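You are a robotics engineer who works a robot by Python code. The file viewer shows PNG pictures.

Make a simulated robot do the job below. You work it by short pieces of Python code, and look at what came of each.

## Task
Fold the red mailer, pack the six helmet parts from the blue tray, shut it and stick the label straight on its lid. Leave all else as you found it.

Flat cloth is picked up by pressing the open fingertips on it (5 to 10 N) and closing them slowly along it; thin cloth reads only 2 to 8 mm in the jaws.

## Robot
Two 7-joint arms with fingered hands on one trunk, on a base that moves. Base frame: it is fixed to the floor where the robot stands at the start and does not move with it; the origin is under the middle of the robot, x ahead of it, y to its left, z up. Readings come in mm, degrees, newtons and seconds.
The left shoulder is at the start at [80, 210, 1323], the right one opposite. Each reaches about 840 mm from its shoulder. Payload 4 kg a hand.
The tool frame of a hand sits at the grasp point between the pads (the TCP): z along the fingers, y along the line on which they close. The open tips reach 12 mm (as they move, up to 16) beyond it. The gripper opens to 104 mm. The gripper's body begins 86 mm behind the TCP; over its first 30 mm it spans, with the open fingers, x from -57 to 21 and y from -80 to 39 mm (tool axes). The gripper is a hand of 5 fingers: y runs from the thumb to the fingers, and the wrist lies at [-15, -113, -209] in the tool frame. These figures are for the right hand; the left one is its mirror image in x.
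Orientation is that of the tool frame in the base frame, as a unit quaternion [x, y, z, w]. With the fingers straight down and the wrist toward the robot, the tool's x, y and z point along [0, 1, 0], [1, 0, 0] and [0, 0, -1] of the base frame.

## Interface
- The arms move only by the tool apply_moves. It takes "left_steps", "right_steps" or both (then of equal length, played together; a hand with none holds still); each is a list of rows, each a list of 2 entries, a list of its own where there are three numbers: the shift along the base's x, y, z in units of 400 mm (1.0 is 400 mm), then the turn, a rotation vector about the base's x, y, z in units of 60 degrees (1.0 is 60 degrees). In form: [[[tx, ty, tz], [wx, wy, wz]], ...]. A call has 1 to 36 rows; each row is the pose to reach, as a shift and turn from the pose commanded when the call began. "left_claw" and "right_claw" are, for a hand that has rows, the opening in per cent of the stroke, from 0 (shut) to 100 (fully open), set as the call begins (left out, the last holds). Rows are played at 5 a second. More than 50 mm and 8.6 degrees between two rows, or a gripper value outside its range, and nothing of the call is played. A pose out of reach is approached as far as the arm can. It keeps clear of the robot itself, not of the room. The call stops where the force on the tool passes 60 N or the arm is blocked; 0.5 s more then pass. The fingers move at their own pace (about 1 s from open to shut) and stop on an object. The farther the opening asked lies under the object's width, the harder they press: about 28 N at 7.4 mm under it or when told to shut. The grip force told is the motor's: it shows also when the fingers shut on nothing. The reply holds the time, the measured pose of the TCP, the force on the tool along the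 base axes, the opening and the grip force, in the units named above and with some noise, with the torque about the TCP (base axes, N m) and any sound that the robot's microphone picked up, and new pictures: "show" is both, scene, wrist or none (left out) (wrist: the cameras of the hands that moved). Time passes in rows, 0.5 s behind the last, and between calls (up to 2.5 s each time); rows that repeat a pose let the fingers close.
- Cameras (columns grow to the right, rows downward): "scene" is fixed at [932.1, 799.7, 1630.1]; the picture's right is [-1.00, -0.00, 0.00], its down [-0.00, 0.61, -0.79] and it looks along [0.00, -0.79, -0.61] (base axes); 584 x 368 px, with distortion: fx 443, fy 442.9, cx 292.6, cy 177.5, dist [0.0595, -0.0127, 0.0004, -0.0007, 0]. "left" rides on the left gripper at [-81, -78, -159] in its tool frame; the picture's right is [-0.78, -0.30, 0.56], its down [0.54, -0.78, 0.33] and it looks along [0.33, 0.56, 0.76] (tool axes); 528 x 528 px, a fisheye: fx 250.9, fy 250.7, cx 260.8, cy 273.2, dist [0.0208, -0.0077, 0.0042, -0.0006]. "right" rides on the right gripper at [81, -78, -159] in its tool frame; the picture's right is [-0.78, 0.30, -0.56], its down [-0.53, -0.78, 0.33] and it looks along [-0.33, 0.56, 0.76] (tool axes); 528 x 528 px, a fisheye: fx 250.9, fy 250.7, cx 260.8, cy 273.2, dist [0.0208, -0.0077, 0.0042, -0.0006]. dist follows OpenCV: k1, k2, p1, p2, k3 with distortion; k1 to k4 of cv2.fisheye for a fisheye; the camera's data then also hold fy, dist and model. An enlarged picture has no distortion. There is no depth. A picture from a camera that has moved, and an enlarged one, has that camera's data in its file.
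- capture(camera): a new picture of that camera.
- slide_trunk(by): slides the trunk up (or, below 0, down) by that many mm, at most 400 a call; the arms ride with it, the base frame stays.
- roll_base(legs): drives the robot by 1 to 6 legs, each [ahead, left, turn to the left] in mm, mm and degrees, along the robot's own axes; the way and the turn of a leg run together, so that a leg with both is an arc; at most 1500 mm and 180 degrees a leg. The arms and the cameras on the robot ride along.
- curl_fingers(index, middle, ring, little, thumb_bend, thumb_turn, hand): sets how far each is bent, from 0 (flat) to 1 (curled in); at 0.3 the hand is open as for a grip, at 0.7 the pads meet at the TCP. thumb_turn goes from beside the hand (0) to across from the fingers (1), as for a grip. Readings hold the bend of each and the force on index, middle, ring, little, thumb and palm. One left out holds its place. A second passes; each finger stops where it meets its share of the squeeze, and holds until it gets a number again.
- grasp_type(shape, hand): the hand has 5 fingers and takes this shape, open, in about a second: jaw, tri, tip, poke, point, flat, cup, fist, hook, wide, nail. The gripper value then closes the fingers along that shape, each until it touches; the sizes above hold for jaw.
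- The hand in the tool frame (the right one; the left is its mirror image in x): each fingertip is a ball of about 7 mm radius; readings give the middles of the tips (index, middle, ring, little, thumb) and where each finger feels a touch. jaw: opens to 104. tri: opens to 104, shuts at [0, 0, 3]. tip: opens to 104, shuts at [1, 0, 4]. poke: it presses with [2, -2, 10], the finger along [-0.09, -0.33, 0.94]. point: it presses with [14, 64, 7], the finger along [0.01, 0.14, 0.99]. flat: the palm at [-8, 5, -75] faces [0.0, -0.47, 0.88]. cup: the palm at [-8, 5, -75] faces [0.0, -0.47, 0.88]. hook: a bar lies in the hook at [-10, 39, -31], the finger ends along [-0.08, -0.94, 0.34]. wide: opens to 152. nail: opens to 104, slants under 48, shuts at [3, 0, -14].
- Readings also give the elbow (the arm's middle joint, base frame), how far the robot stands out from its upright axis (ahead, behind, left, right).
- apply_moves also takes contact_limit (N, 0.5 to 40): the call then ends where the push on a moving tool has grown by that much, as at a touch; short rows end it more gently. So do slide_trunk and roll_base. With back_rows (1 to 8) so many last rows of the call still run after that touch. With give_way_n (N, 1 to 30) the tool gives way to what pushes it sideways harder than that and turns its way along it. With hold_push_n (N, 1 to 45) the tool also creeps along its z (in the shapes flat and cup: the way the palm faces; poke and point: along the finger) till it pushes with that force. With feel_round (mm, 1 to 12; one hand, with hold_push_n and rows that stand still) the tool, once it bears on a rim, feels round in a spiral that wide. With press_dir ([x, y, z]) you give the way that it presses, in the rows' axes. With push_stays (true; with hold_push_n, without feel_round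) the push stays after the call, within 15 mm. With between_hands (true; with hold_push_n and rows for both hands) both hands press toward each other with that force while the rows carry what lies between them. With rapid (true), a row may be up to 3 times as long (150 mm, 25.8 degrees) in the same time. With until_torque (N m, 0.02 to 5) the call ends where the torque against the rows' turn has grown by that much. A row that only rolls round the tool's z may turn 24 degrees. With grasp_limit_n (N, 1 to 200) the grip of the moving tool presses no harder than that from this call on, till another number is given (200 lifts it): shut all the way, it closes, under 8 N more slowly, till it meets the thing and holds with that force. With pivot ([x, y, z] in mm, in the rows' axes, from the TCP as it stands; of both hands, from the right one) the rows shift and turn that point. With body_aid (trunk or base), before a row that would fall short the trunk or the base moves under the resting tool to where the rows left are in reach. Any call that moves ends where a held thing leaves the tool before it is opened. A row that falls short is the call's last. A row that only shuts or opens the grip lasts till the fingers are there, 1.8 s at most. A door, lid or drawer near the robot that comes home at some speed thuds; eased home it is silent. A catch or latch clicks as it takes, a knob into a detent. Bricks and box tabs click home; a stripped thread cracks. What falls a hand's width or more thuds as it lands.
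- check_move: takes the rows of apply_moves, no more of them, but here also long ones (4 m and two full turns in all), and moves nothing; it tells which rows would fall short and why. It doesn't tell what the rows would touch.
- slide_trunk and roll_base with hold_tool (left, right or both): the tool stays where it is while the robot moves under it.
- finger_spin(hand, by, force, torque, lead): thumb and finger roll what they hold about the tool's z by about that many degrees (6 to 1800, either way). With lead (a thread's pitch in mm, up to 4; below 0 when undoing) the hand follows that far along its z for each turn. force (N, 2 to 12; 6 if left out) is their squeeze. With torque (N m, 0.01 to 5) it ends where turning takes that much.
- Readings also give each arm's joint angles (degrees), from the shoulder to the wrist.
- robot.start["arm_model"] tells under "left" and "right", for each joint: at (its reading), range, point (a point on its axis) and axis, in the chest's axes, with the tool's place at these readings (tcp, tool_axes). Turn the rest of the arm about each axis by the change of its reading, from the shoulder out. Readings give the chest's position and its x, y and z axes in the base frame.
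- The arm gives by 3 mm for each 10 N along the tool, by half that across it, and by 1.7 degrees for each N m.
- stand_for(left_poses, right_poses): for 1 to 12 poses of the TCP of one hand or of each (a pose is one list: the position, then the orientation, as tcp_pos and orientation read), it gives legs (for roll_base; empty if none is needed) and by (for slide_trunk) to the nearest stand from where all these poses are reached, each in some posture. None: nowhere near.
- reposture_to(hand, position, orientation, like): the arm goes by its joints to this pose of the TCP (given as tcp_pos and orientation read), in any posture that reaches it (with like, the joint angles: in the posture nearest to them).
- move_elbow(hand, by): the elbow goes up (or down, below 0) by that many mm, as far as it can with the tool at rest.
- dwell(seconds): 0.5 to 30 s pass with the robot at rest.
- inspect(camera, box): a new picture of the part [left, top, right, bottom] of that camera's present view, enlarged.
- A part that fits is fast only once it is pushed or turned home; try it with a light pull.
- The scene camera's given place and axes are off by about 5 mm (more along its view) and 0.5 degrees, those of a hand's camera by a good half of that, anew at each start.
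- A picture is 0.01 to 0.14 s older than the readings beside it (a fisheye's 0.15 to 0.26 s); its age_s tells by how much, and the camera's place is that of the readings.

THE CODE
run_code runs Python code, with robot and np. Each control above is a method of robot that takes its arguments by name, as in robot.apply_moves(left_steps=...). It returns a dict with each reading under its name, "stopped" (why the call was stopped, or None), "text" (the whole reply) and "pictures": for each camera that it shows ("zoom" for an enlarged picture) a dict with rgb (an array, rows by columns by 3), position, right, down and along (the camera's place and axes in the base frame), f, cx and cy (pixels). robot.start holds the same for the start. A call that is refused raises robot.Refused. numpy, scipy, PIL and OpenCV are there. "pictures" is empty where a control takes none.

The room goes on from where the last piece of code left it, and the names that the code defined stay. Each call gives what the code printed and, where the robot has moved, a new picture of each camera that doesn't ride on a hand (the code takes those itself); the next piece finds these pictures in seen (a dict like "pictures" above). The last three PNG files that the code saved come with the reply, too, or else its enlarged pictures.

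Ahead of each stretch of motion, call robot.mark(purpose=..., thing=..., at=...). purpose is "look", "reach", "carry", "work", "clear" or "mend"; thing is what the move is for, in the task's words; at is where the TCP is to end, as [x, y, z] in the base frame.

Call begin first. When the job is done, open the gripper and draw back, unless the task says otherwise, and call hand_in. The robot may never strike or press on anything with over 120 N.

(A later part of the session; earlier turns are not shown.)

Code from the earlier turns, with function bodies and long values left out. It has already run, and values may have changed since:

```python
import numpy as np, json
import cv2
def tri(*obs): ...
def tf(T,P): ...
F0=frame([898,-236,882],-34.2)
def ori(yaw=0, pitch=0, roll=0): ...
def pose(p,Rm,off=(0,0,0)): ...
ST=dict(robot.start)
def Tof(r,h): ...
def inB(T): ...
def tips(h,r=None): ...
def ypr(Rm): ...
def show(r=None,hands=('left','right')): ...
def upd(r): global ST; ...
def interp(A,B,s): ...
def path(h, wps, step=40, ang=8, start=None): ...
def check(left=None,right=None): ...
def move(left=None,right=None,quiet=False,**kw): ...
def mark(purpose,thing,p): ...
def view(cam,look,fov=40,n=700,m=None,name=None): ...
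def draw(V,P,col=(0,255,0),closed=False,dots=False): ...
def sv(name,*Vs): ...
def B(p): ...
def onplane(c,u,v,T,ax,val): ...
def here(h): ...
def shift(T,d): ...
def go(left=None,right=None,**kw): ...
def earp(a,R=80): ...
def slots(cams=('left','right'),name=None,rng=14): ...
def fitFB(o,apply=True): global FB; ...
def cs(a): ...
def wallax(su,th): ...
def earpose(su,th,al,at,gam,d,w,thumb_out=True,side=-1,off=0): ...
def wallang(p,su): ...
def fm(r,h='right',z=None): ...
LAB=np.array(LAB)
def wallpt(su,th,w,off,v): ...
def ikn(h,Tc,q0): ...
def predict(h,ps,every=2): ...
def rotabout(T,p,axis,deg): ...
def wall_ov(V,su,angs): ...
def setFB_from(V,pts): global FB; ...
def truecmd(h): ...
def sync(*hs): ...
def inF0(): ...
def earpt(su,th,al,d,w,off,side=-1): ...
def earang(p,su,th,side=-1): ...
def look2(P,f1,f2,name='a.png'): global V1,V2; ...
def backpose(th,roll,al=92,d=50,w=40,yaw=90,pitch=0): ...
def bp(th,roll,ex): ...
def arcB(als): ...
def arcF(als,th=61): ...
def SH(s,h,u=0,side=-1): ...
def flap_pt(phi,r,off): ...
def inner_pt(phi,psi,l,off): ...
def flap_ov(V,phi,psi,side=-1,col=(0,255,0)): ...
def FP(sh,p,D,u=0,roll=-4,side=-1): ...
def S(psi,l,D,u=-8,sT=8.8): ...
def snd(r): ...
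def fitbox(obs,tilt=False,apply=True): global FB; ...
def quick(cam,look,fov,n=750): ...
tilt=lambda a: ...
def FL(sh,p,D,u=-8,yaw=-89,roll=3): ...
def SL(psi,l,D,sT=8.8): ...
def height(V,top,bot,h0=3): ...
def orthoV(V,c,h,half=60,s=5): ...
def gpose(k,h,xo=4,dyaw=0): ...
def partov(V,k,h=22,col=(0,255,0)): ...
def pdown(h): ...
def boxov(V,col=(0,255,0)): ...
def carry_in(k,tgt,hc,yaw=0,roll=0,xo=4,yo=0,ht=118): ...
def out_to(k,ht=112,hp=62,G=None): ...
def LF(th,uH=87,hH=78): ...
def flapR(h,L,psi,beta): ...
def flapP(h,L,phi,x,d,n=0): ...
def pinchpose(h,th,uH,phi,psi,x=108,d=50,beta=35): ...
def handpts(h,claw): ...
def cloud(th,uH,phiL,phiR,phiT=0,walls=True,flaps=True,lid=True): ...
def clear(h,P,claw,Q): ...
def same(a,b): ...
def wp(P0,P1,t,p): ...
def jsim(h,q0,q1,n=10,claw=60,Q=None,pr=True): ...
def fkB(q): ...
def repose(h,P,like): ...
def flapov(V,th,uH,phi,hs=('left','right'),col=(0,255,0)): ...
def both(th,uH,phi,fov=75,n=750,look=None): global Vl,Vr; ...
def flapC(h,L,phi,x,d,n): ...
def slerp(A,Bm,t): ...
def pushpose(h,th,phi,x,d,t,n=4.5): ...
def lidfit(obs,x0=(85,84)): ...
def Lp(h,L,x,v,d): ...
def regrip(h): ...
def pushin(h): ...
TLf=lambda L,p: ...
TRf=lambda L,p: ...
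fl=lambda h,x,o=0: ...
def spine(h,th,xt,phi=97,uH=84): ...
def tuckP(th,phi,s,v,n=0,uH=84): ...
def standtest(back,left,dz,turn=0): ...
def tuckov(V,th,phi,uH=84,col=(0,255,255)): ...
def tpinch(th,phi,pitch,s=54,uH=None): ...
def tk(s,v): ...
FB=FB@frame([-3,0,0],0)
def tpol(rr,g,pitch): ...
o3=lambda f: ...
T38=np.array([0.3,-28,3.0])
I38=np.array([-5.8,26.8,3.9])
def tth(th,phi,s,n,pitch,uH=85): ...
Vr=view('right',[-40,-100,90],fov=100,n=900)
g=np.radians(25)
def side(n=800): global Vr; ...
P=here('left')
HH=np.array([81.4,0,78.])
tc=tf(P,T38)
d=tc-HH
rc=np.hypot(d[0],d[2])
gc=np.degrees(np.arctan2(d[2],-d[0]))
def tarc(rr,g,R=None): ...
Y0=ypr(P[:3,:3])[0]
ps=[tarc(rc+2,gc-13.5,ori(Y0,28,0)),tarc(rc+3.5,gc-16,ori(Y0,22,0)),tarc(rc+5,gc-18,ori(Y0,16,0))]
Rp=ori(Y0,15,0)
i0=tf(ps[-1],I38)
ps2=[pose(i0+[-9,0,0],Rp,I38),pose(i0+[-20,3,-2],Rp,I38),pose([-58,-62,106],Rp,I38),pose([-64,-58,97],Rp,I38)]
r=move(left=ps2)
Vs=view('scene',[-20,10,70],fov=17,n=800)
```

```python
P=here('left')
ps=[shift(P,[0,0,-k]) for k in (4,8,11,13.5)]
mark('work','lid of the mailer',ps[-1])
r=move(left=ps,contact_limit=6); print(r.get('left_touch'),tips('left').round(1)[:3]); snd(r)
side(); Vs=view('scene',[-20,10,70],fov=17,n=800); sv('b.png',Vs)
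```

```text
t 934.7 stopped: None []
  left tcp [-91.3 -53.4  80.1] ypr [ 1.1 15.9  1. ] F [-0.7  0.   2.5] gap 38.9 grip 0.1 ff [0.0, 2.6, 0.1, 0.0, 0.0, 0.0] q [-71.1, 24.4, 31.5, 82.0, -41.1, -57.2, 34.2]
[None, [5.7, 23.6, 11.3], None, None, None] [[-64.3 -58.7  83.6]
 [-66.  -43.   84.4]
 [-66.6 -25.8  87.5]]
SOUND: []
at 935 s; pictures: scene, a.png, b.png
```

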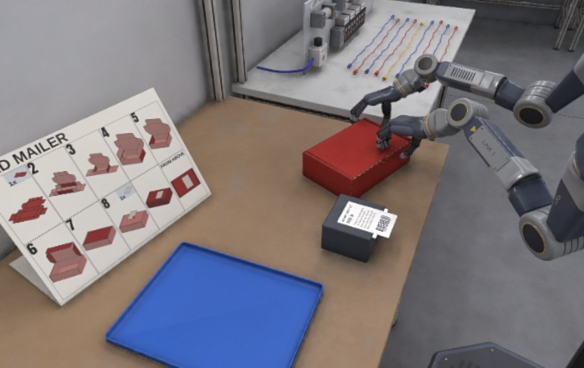

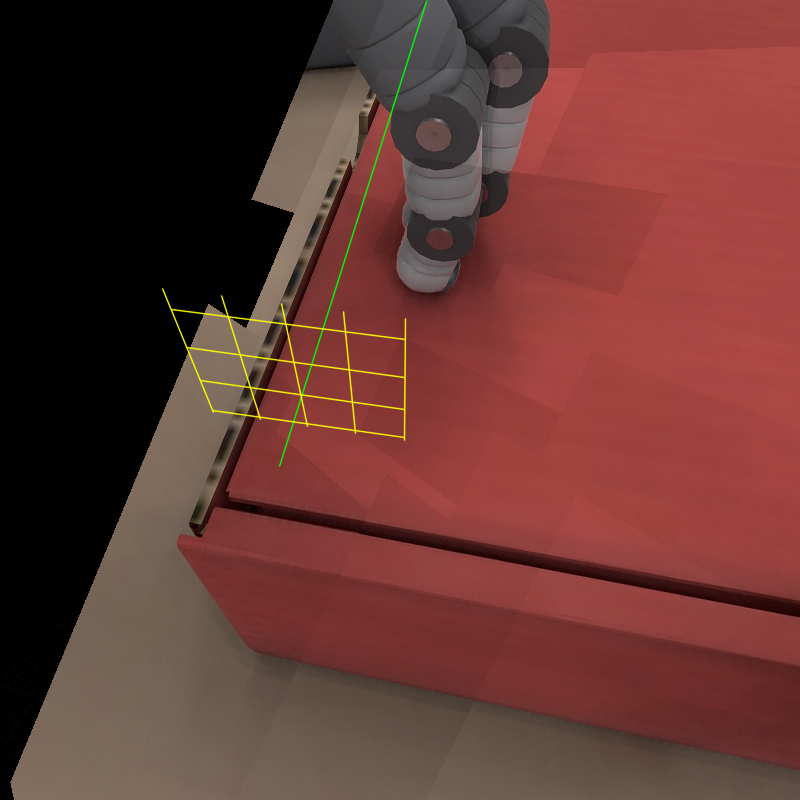

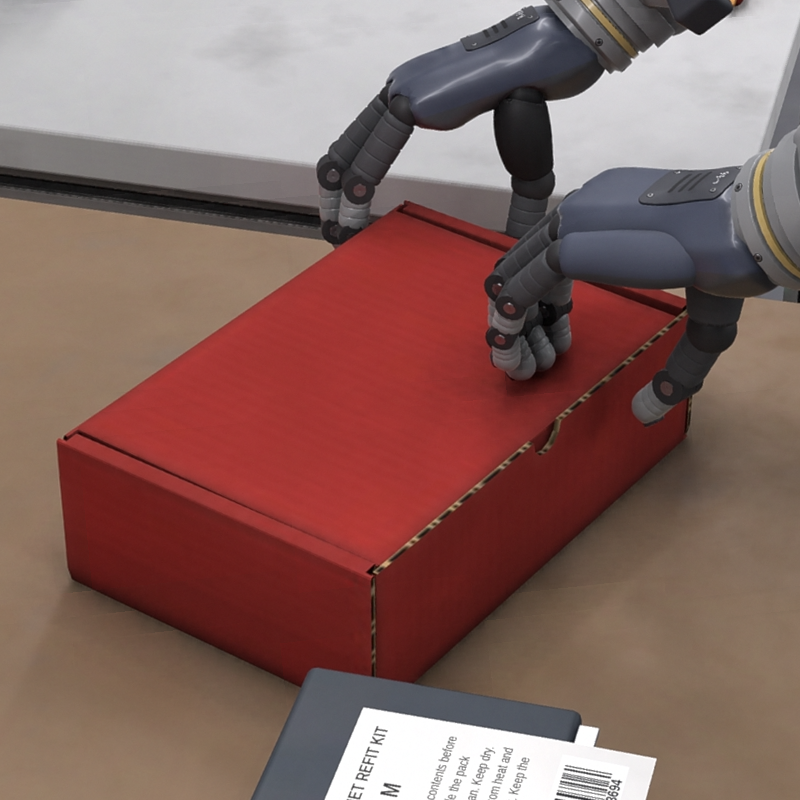

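```python
P=here('left')
r=move(left=[shift(P,[0,0,-k]) for k in (2,4,6)],contact_limit=5); print(tips('left').round(1)[:3]); snd(r)
P=here('left')
mark('clear','lid of the mailer',shift(P,[-12,8,36]))
r=move(left=[shift(P,[0,0,5]),shift(P,[0,0,12]),shift(P,[-4,2,24]),shift(P,[-12,8,38])]); snd(r)
side(); Vs=view('scene',[-20,10,70],fov=17,n=800); sv('b.png',Vs)
```

```text
t 936.0 stopped: stopped in row 3 (left hand): the force on the tool changed by as much as was asked; the commanded pose now lies on the row's line, as far along as the tool got []
  left tcp [-91.4 -53.9  80.3] ypr [ 0.9 16.5  0.9] F [-0.8  0.3  2.5] gap 38.4 grip 0.0 ff [0.0, 2.7, 0.0, 0.1, 0.0, 0.0] q [-71.2, 24.0, 31.3, 81.9, -41.5, -56.5, 35.0]
[[-64.5 -59.3  84.1]
 [-65.4 -42.5  84.1]
 [-66.7 -26.4  88. ]]
SOUND: []
t 937.4 stopped: None []
  left tcp [-104.2  -45.3  118. ] ypr [ 0.9 15.8  0.9] F [ 0.1 -0.8  0.1] gap 39.3 grip 0.0 ff [0.0, 0.0, 0.0, 0.1, 0.0, 0.1] q [-71.7, 24.3, 30.7, 89.6, -38.8, -63.8, 29.8]
SOUND: []
at 937 s; pictures: scene, a.png, b.png
```

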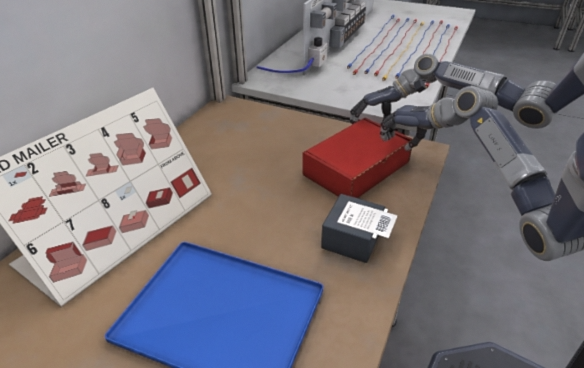

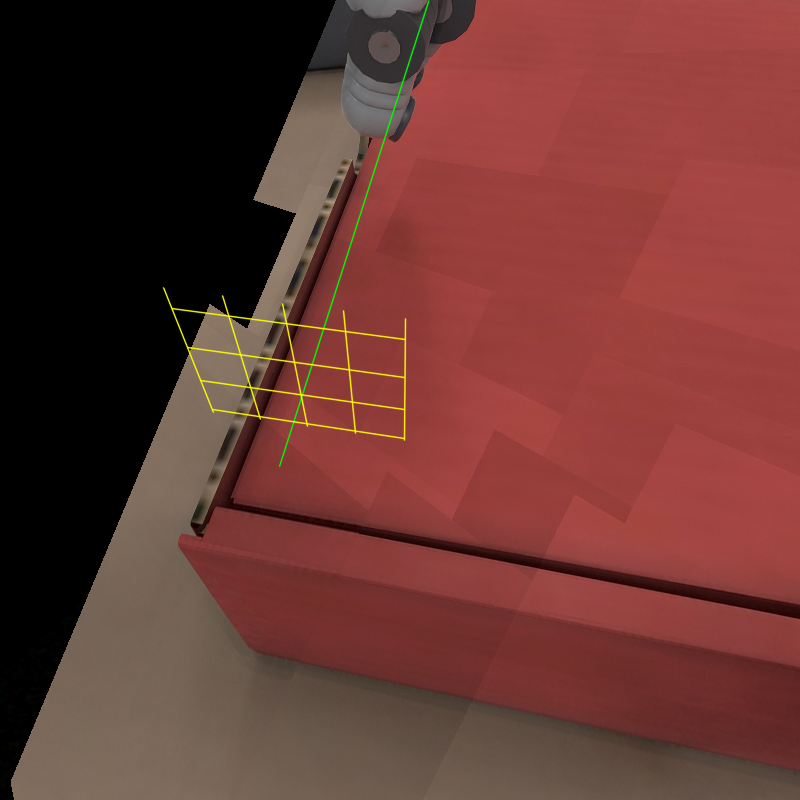

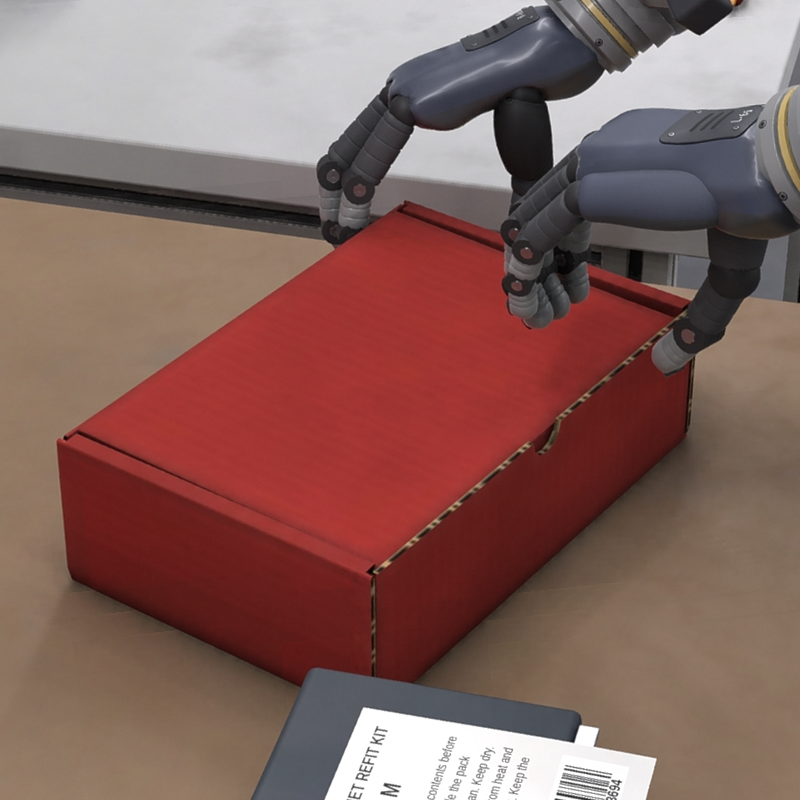

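```python
LB=np.array([B(p) for p in (LAB.values() if isinstance(LAB,dict) else LAB)]); lc=LB.mean(0); print(LB.round(1))
Vs=view('scene',lc+[-15,0,-15],fov=11,n=900); draw(Vs,LB,dots=True); sv('a.png',Vs)
Vl=view('left',lc+[-15,0,-15],fov=35,n=900); draw(Vl,LB,dots=True); sv('b.png',Vl)
Vb=view('scene',B(tf(F0,np.array([150,330,110.]))),fov=9,n=800); sv('c.png',Vb)
```

```text
[[-132.1  201.6   74.7]
 [-240.2  163.2   73.8]
 [-158.1  274.3   74.6]
 [-266.5  234.5   75.2]]
at 937 s; pictures: a.png, b.png, c.png
```

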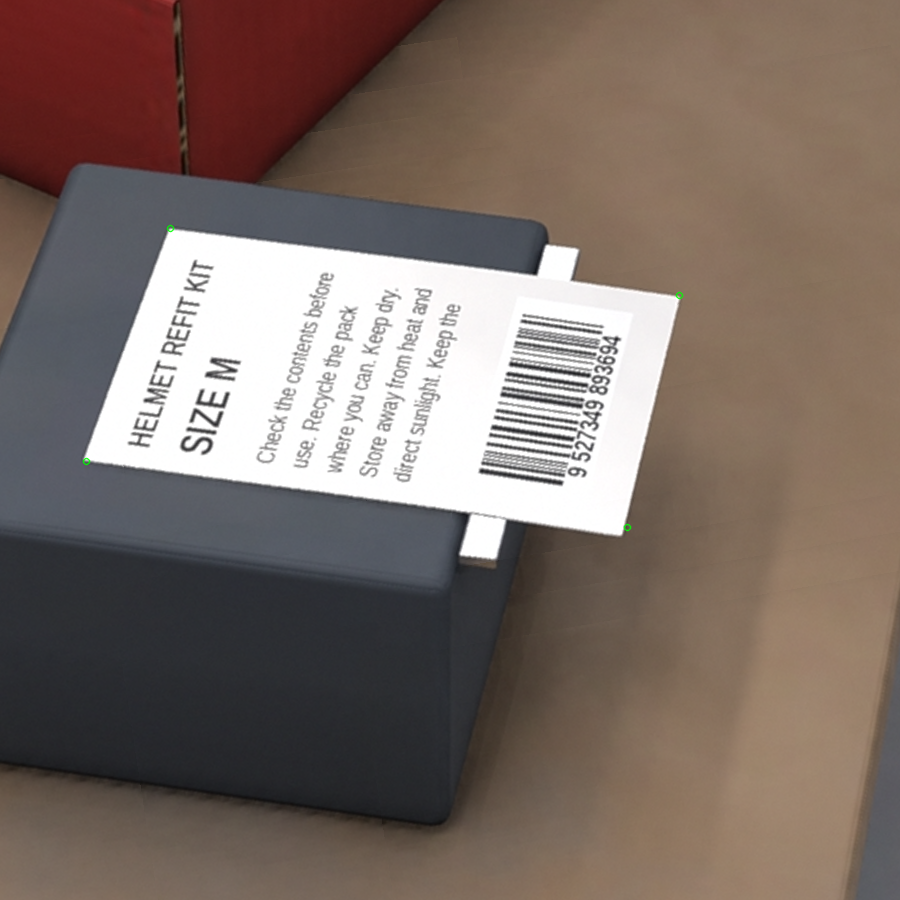

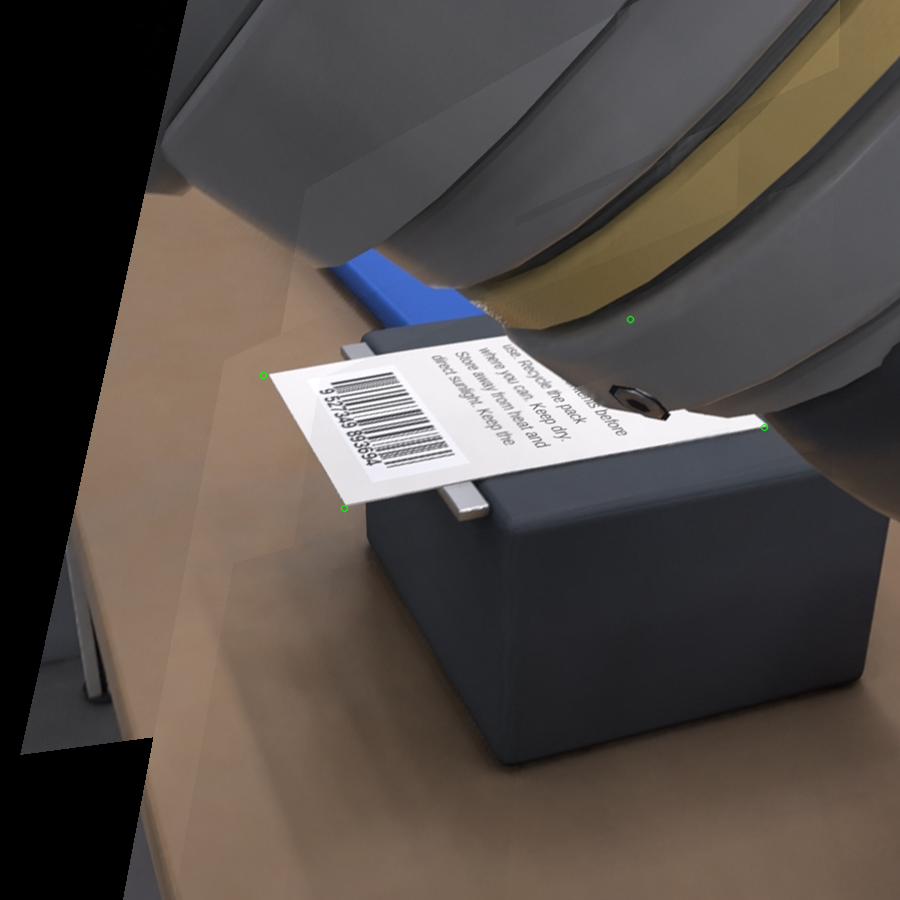

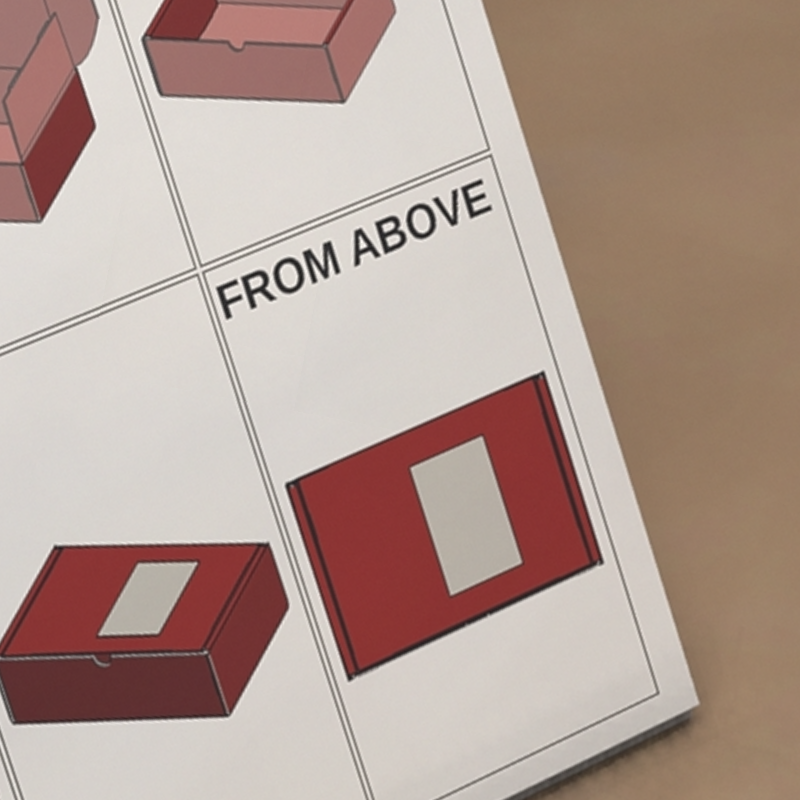

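```python
Hm=cv2.getPerspectiveTransform(np.float32([(288,485),(544,372),(603,564),(349,681)]),np.float32([(85.5,132.5),(85.5,-132.5),(-85.5,-132.5),(-85.5,132.5)]))
q=cv2.perspectiveTransform(np.float32([[(410,467),(484,435),(523,562),(451,596)]]),Hm)[0]; print('board label',q.round(0),q.mean(0).round(1))
for nm,a,b in [('front right',(680,296),(345,505)),('front left',(623,536),(270,375)),('back right',(171,230),(764,427)),('bar right front',(580,248),(459,514)),('bar left front',(497,560),(341,347))]:
    t=tri((Vs,*a),(Vl,*b)); print(nm,B(t[0]).round(1),np.round(t[1],1))
print([onplane(Vs,*p,FB,2,75).round(1) for p in [(171,230),(680,296),(86,461),(623,536)]])
print(B(Vl['position']).round(0))
```

```text
board label [[ 58.  18.]
 [ 57. -59.]
 [-55. -59.]
 [-56.  17.]] [  0.9 -20.8]
front right [-240.3  163.7   74.2] [0.4 0.4]
front left [-265.5  236.1   74. ] [0.9 0.9]
back right [-132.2  201.7   74.5] [0.3 0.3]
bar right front [-213.2  160.1   73.6] [0.4 0.4]
bar left front [-246.5  255.3   73.8] [0.8 0.8]
[array([-132.9,  202.3,   75. ]), array([-241.1,  164.6,   75. ]), array([-158.4,  274.5,   75. ]), array([-266.9,  237. ,   75. ])]
[-219. -129.  248.]
at 937 s; pictures: none, as the robot has not moved
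```

```python
Vs=view('scene',[0,0,50],fov=17,n=900); Vr=view('right',[0,-100,50],fov=100,n=900); sv('a.png',Vs); sv('b.png',Vr)
LY=19.3; le=np.array([np.cos(np.radians(LY)),np.sin(np.radians(LY)),0]); E=np.array([-252.9,199.9,74.3])
RL=ori(LY,78,0); TIPC=[-1,0,4]
LG=pose(E+10*le,RL,TIPC); LP=pose(E-24*le,RL,TIPC)
P0=here('left')
aL=path('left',[wp(P0,LP,.3,[-190,15,130]),wp(P0,LP,.72,[-282,120,104]),wp(P0,LP,.97,LP[:3,3]+[-14,-12,4]),LP],step=45)
R0=here('right'); RDY=pose([40,-115,140],ori(55,5,0))
aR1=path('right',[(shift(R0,[10,-10,12]),20),wp(R0,RDY,.25,R0[:3,3]+[12,-12,66])],step=45); aR2=path('right',[RDY],step=30,start=aR1[-1])
print(len(aL),len(aR1),len(aR2)); predict('left',aL+[LG],2); predict('right',aR1+aR2,2); check(left=aL+[LG]); check(right=aR1+aR2)
```

```text
11 3 3
1 [-82.   4.  28. 104. -51. -63.  50.] elbow [-566.  180.  146.] wrist [-360.   -9.  257.] 0.0
3 [-90. -14.  20. 109. -70. -70.  77.] elbow [-584.  278.  161.] wrist [-435.   21.  208.] 0.0
5 [-92. -27.  10. 104. -88. -84. 100.] elbow [-585.  339.  188.] wrist [-493.   57.  142.] 0.0
7 [-93. -31.   5.  93. -98. -97. 115.] elbow [-586.  357.  199.] wrist [-518.   90.   78.] 0.0
9 [ -92.  -30.    6.   80. -103. -105.  127.] elbow [-588.  352.  196.] wrist [-517.  120.   19.] 0.0
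11 [ -94.  -29.   18.   75. -105.  -98.  132.] elbow [-586.  347.  193.] wrist [-468.  141.    8.] 0.0
1 [ 35.  43. -33.  56.  62. -63. -40.] elbow [-307. -314.  218.] wrist [ -11. -291.  260.] 0.0
3 [ 35.  46. -36.  63.  59. -69. -38.] elbow [-297. -319.  228.] wrist [ -11. -270.  307.] 0.0
5 [ 34.  48. -40.  70.  56. -74. -39.] elbow [-291. -319.  234.] wrist [ -23. -231.  339.] 0.0
every row is in reach
left fingertips at the last pose, as now bent (base frame): [[731.0, 87.0, 979.0], [738.0, 102.0, 979.0], [741.0, 118.0, 980.0], [737.0, 138.0, 984.0], [723.0, 97.0, 927.0]]
every row is in reach
right fingertips at the last pose, as now bent (base frame): [[746.0, -319.0, 1017.0], [749.0, -336.0, 1017.0], [753.0, -353.0, 1021.0], [757.0, -366.0, 1033.0], [672.0, -340.0, 1011.0]]
at 937 s; pictures: scene, a.png, b.png
```

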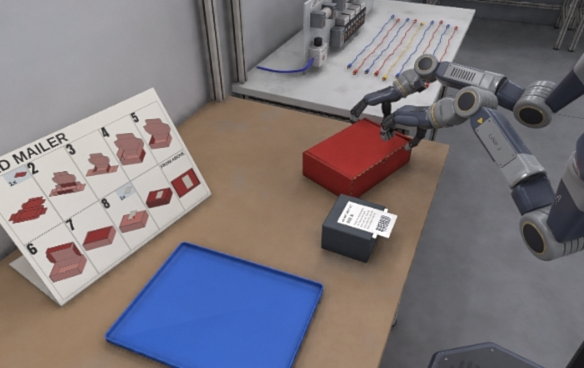

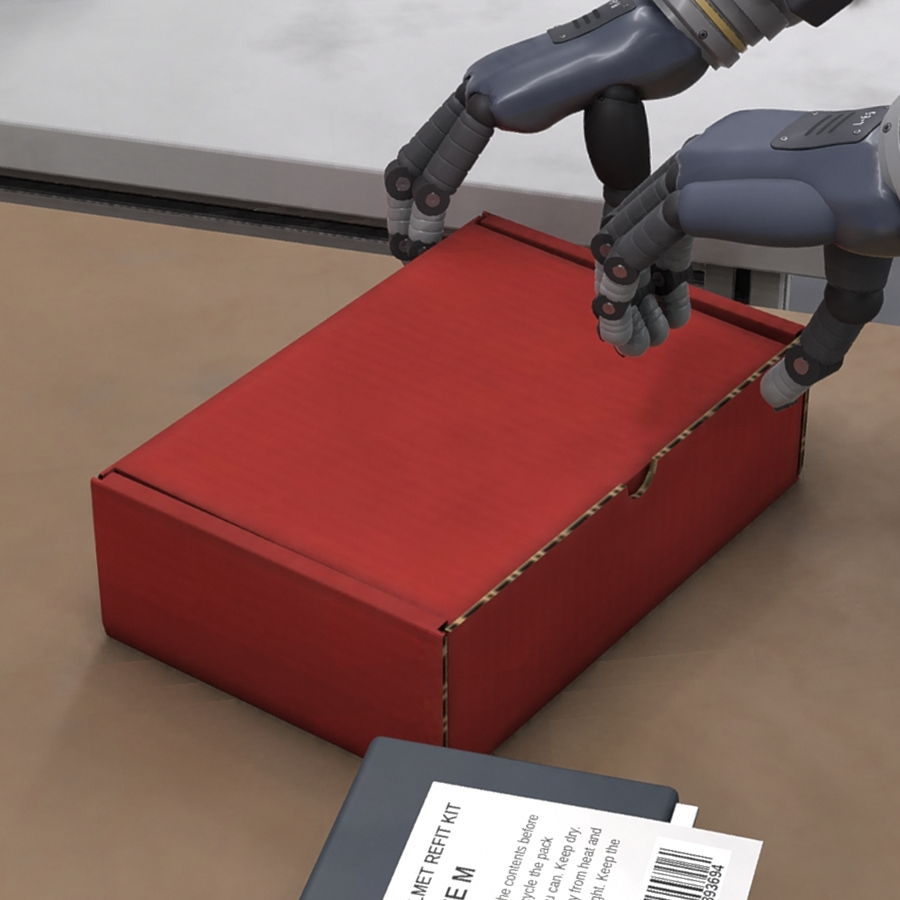

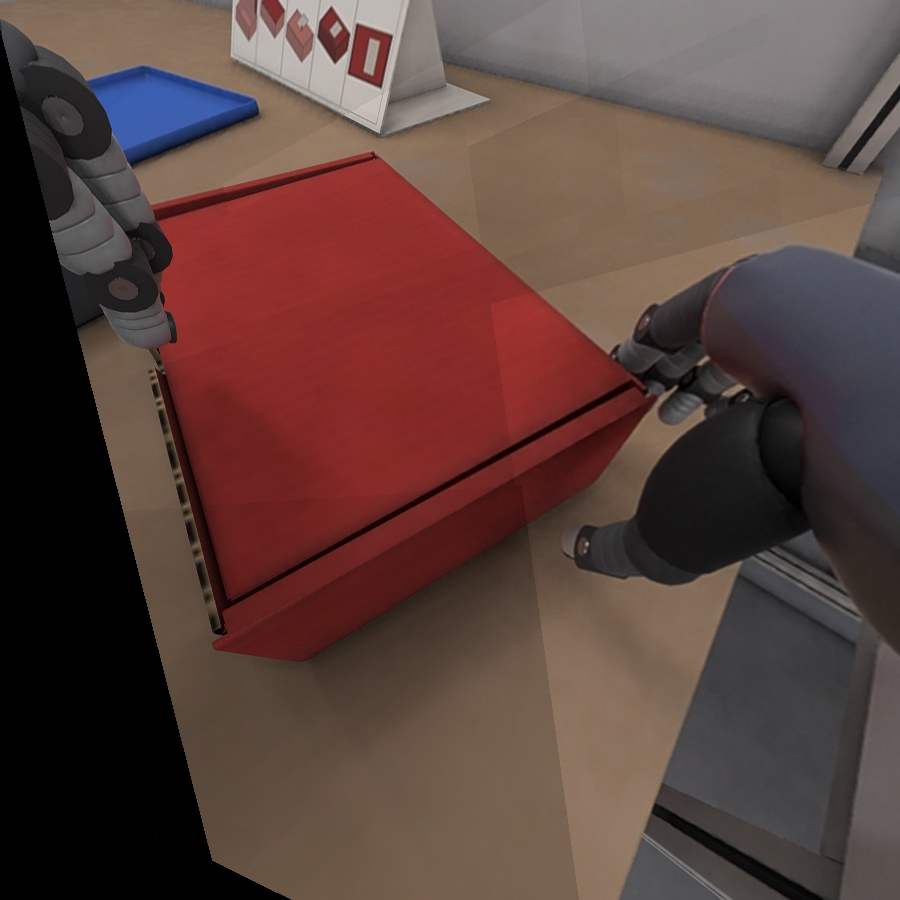

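```python
mark('reach','label',LG)
r=upd(robot.grasp_type(shape='tip',hand='left')); print(r['left_fingertips'])
k=len(aR1)
r=go(left=aL[:k],right=aR1,left_claw=30)
rest=aL[k:]; aR2=[interp(aR1[-1],RDY,min(1,(i+1)/5)) for i in range(len(rest))]
r=go(left=rest,right=aR2,right_claw=0,grasp_limit_n=10)
print(r['left_fingertips'],tips('left').round(0),B(r['left_elbow']).round(0))
```

```text
[[-0.6, 59.0, 2.0], [9.3, -5.0, -43.3], [25.3, -7.3, -53.2], [36.6, -9.2, -58.0], [-0.2, -58.8, 1.3]]
!! off left 4.9 0.5
t 939.5 stopped: None []
  left tcp [-193.2   18.4  128.5] ypr [ 6.5 34.5  2.6] F [ 0.1 -0.1 -0.3] gap 38.6 grip 2.0 ff [0.0, 0.1, 0.1, 0.1, 0.0, 0.0] q [-85.2, -5.3, 22.2, 108.1, -61.1, -67.1, 63.5]
  right tcp [  69.1 -151.7  111.6] ypr [42.7 11.1 10.7] F [ 0.1 -0.1 -0.7] gap 62.9 grip 0.0 ff [0.1, 0.0, 0.0, 0.1, 0.1, 0.0] q [35.4, 45.3, -33.2, 59.8, 60.8, -66.8, -38.9]
t 942.4 stopped: None []
  left tcp [-279.6  192.2   73.7] ypr [19.8 77.9  0.1] F [ 0.3 -0.4 -0.6] gap 29.7 grip 0.1 ff [0.0, 0.0, 0.0, 0.0, 0.0, 0.1] q [-83.8, -27.8, 8.4, 75.9, -108.8, -100.7, 131.0]
  right tcp [  40.3 -116.1  137.7] ypr [55.1  5.4 -0.4] F [-0.6 -0.3 -0.3] gap 0.2 grip 10.2 ff [0.1, 0.0, 0.1, 0.0, 0.0, 0.1] q [33.8, 46.6, -38.9, 70.2, 54.9, -73.8, -39.6]
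[[0.3, 22.7, 4.1], [8.7, -4.1, -47.5], [24.5, -7.0, -54.9], [36.3, -8.0, -61.3], [-0.3, -24.2, 3.2]] [[-271.  195.   95.]
 [-327.  184.   80.]
 [-340.  197.   78.]
 [-350.  205.   79.]
 [-281.  191.   49.]] [-609.  341.  192.]
at 943 s; pictures: scene
```

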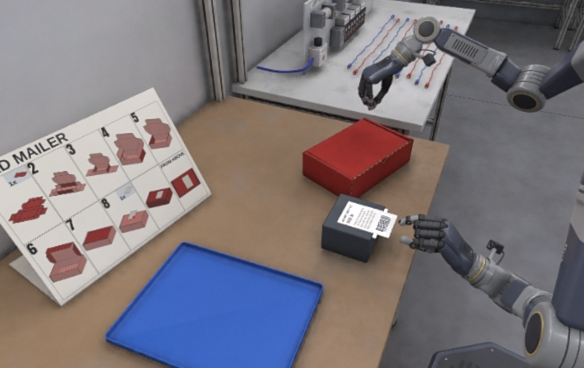

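```python
LB=np.array([[-132.2,201.7,74.5],[-240.3,163.7,74.2],[-265.5,236.1,74.2],[-157.6,274,74.5]])
Vl=view('left',E+10*le,fov=60,n=800); draw(Vl,LB,closed=True); draw(Vl,tips('left')[[0,4]],dots=True); sv('a.png',Vl)
Vs=view('scene',E-10*le,fov=12,n=800); draw(Vs,LB,closed=True); draw(Vs,tips('left')[[0,4]],dots=True); sv('b.png',Vs)
print(B(Vl['position']).round(0))
```

```text
[-415.   57.   32.]
at 958 s; pictures: a.png, b.png
```

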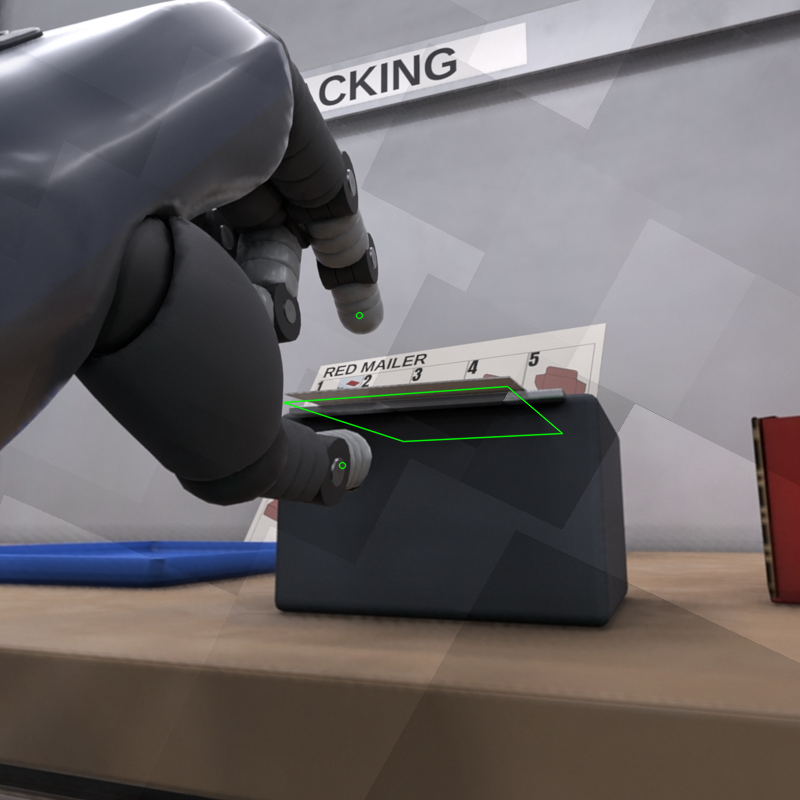

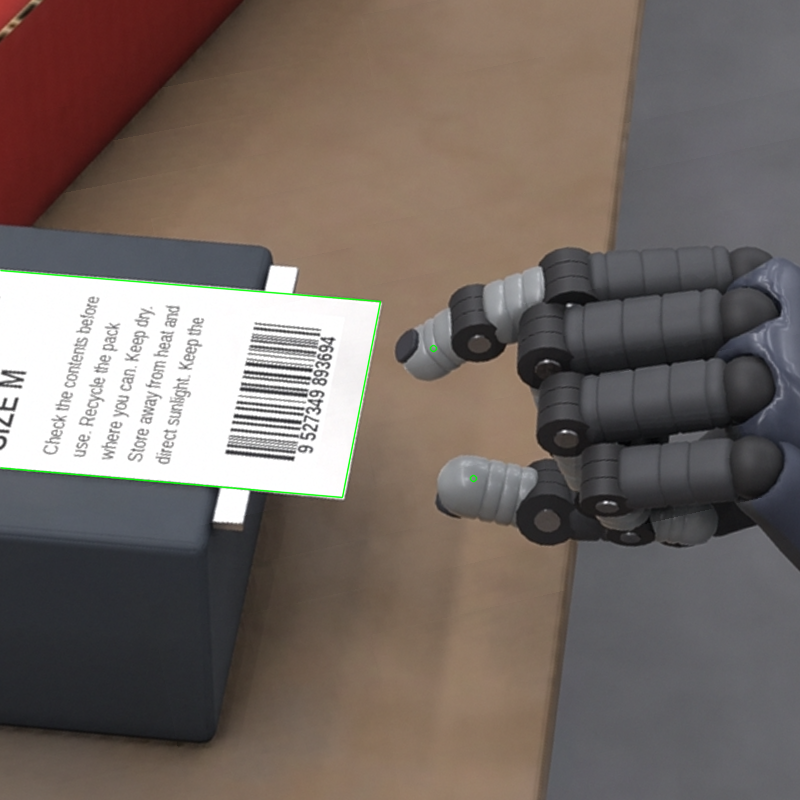

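```python
LG=pose(E+8*le+[0,0,3],RL,[0,0,4])
r=go(left=path('left',[(pose(E-4*le+[0,0,3],RL,[0,0,4]),22),LG]))
r=go(left=[LG],left_claw=0,grasp_limit_n=12)
print(r['left_fingertips'],r.get('left_touch'),tips('left')[[0,4]].round(1))
Vl=view('left',E+10*le,fov=45,n=700); Vs=view('scene',E+25*le,fov=12,n=700); draw(Vs,LB,closed=True); sv('a.png',Vl,Vs)
```

```text
t 960.8 stopped: None []
  left tcp [-247.   200.1   77.3] ypr [19.8 78.  -0. ] F [-0.6  0.1 -0.2] gap 29.7 grip 0.1 ff [0.0, 0.0, 0.0, 0.0, 0.0, 0.0] q [-84.9, -27.0, 15.7, 75.6, -109.9, -94.7, 132.5]
t 962.4 stopped: None []
  left tcp [-248.3  200.5   79. ] ypr [20.1 78.  -0. ] F [0.9 0.1 2.2] gap 0.2 grip 11.6 ff [10.1, 0.0, 0.1, 0.0, 2.1, 0.1] q [-84.9, -27.1, 15.6, 75.9, -109.9, -94.8, 132.4]
[[-2.4, 3.0, 4.6], [9.8, -3.5, -48.2], [25.5, -7.1, -56.8], [36.0, -8.2, -62.6], [-0.3, -8.8, 2.8]] [[-3.0, -1.2, 5.0], None, None, None, [0.6, -2.6, 1.9]] [[-242.7  200.    81. ]
 [-247.4  200.5   69.8]]
at 976 s; pictures: scene, a.png
```

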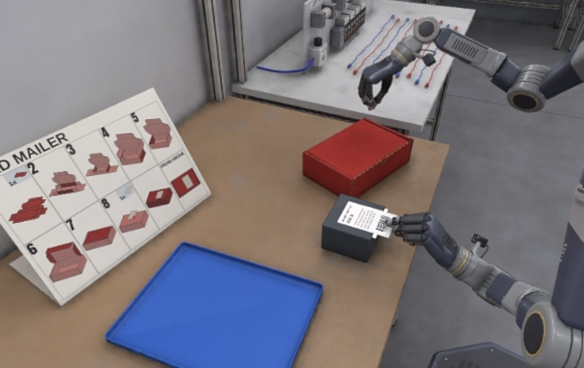

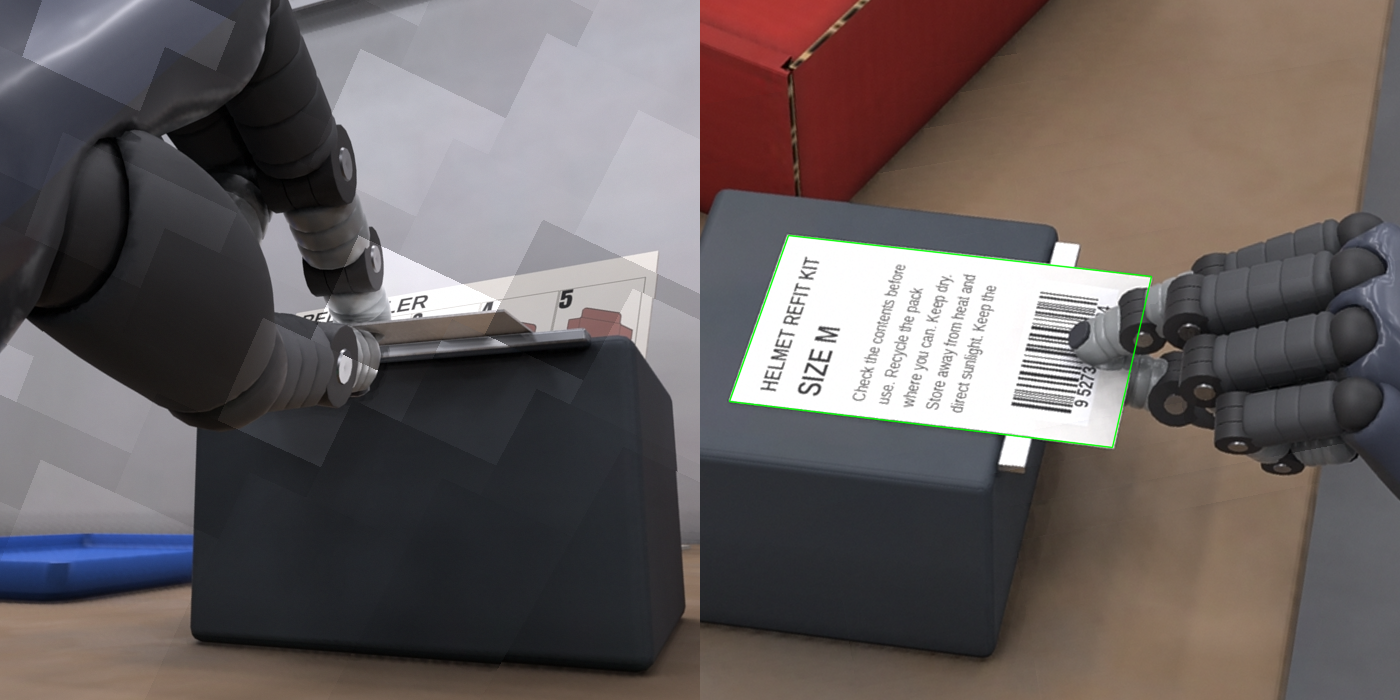

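```python
P=here('left')
ps=[shift(P,-le*a+np.array([0,0,b])) for a,b in ((2,2),(5,5),(9,9),(13,14),(17,20))]
mark('carry','label',pose([-47,-17,115],ori(0,68,0)))
r=move(left=ps,contact_limit=10); snd(r)
print(r['left_fingertips'],r.get('left_touch'),tips('left')[[0,4]].round(1))
Vl=view('left',E+25*le+[0,0,15],fov=50,n=700); Vs=view('scene',E+25*le+[0,0,10],fov=13,n=700); draw(Vs,LB,closed=True); sv('a.png',Vl,Vs)
Vr=view('right',E+25*le+[0,0,10],fov=25,n=700); sv('b.png',Vr)
```

```text
t 977.8 stopped: stopped in row 4 (left hand): the force on the tool changed by as much as was asked; the commanded pose now lies on the row's line, as far along as the tool got []
  left tcp [-249.3  200.6   81.5] ypr [19.8 78.  -0. ] F [-1.9  0.2  1.7] gap 0.2 grip 12.1 ff [12.4, 0.0, 0.0, 0.1, 9.9, 0.0] q [-84.6, -27.7, 15.0, 76.9, -109.8, -94.9, 131.9]
SOUND: []
[[-2.6, 1.0, 2.9], [9.0, -1.5, -59.2], [24.8, -5.1, -65.8], [37.1, -5.2, -71.3], [0.3, -8.2, 2.7]] [[-2.4, -2.6, 4.0], None, None, None, [-0.9, -2.4, 1.3]] [[-245.6  199.2   81.9]
 [-248.5  201.2   72.9]]
at 996 s; pictures: scene, a.png, b.png
```

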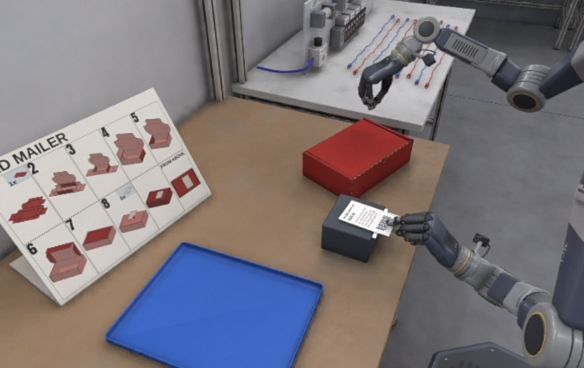

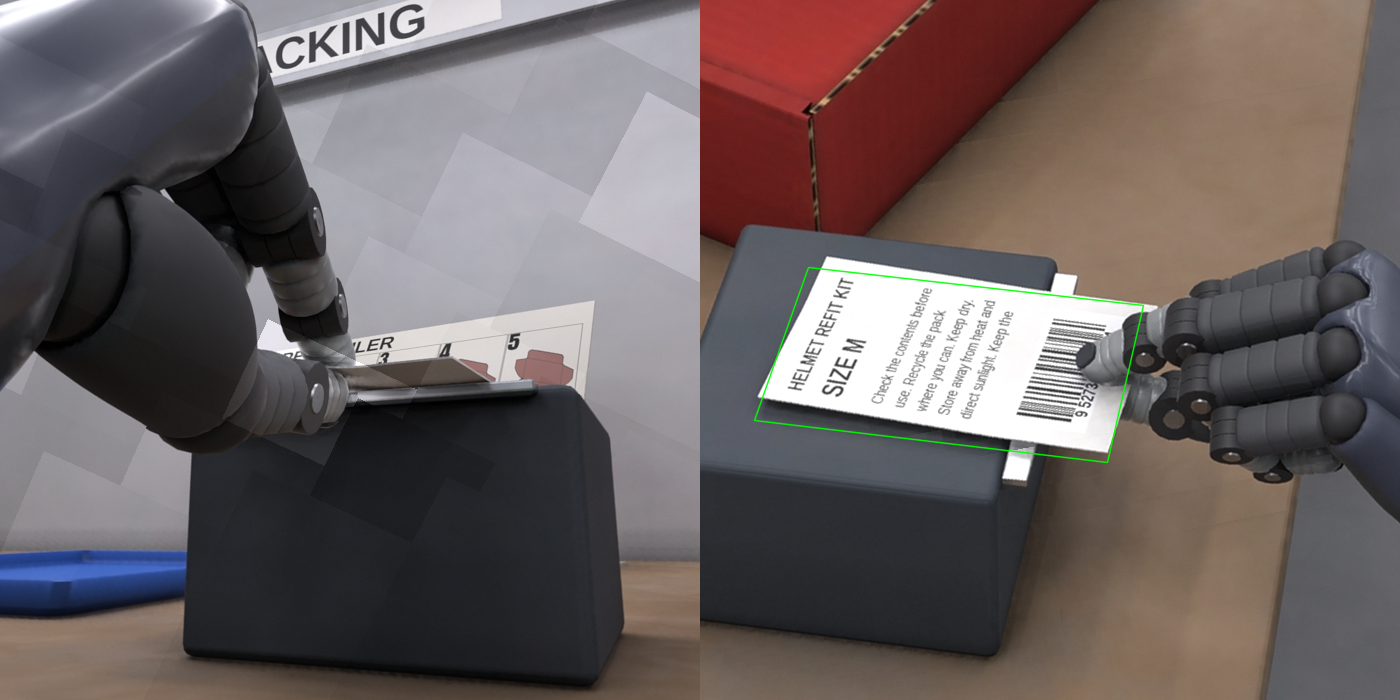

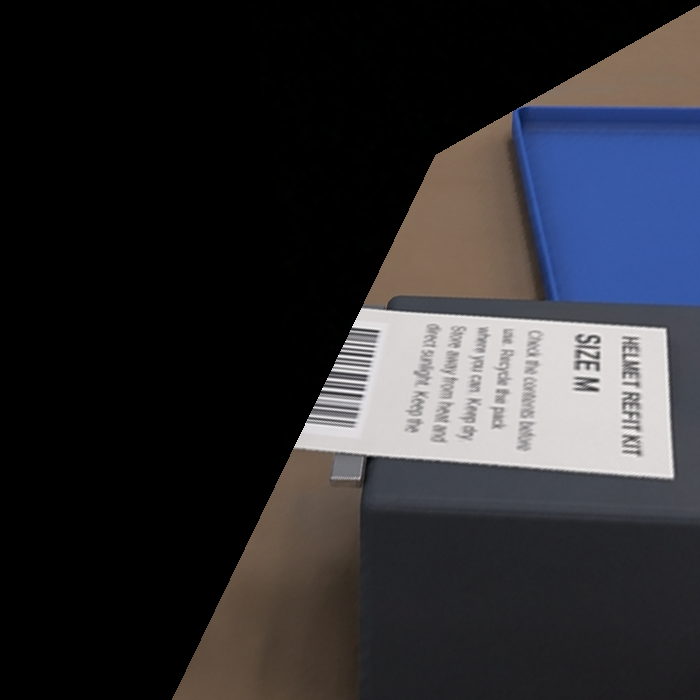

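```python
P=here('left')
ps=[shift(P,-le*a+np.array([0,0,b])) for a,b in ((3,5),(6,14),(8,28),(8,45))]
r=move(left=ps); snd(r)
print(r['left_fingertips'],r.get('left_touch'),tips('left')[[0,4]].round(1))
```

```text
t 999.7 stopped: None []
  left tcp [-255.2  198.2  126.5] ypr [19.7 77.8  0. ] F [-0.1  0.  -0.4] gap 0.2 grip 11.2 ff [10.9, 0.0, 0.0, 0.0, 10.6, 0.1] q [-83.4, -32.6, 13.1, 89.0, -109.5, -93.1, 124.7]
SOUND: []
[[-2.1, 3.4, 3.9], [9.0, -1.5, -59.2], [24.8, -5.1, -65.8], [37.1, -5.2, -71.3], [-0.1, -7.0, 2.7]] [[-0.8, -2.2, 3.7], None, None, None, [-1.2, -1.4, 2.3]] [[-250.2  197.7  129. ]
 [-254.   198.5  119.1]]
at 1000 s; pictures: scene
```

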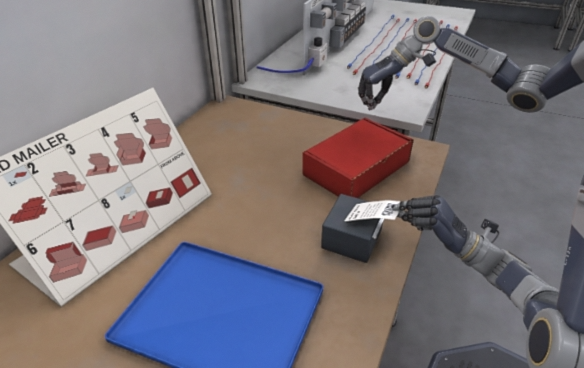

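```python
c0=tf(inB(Tof(ST,'left')),np.array([0,-3,50.]))
Vl=view('left',c0,fov=50,n=800); Vs=view('scene',c0,fov=11,n=800); Vr=view('right',c0,fov=28,n=800)
sv('a.png',Vl); sv('b.png',Vs); sv('c.png',Vr)
```

```text
at 1020 s; pictures: a.png, b.png, c.png
```

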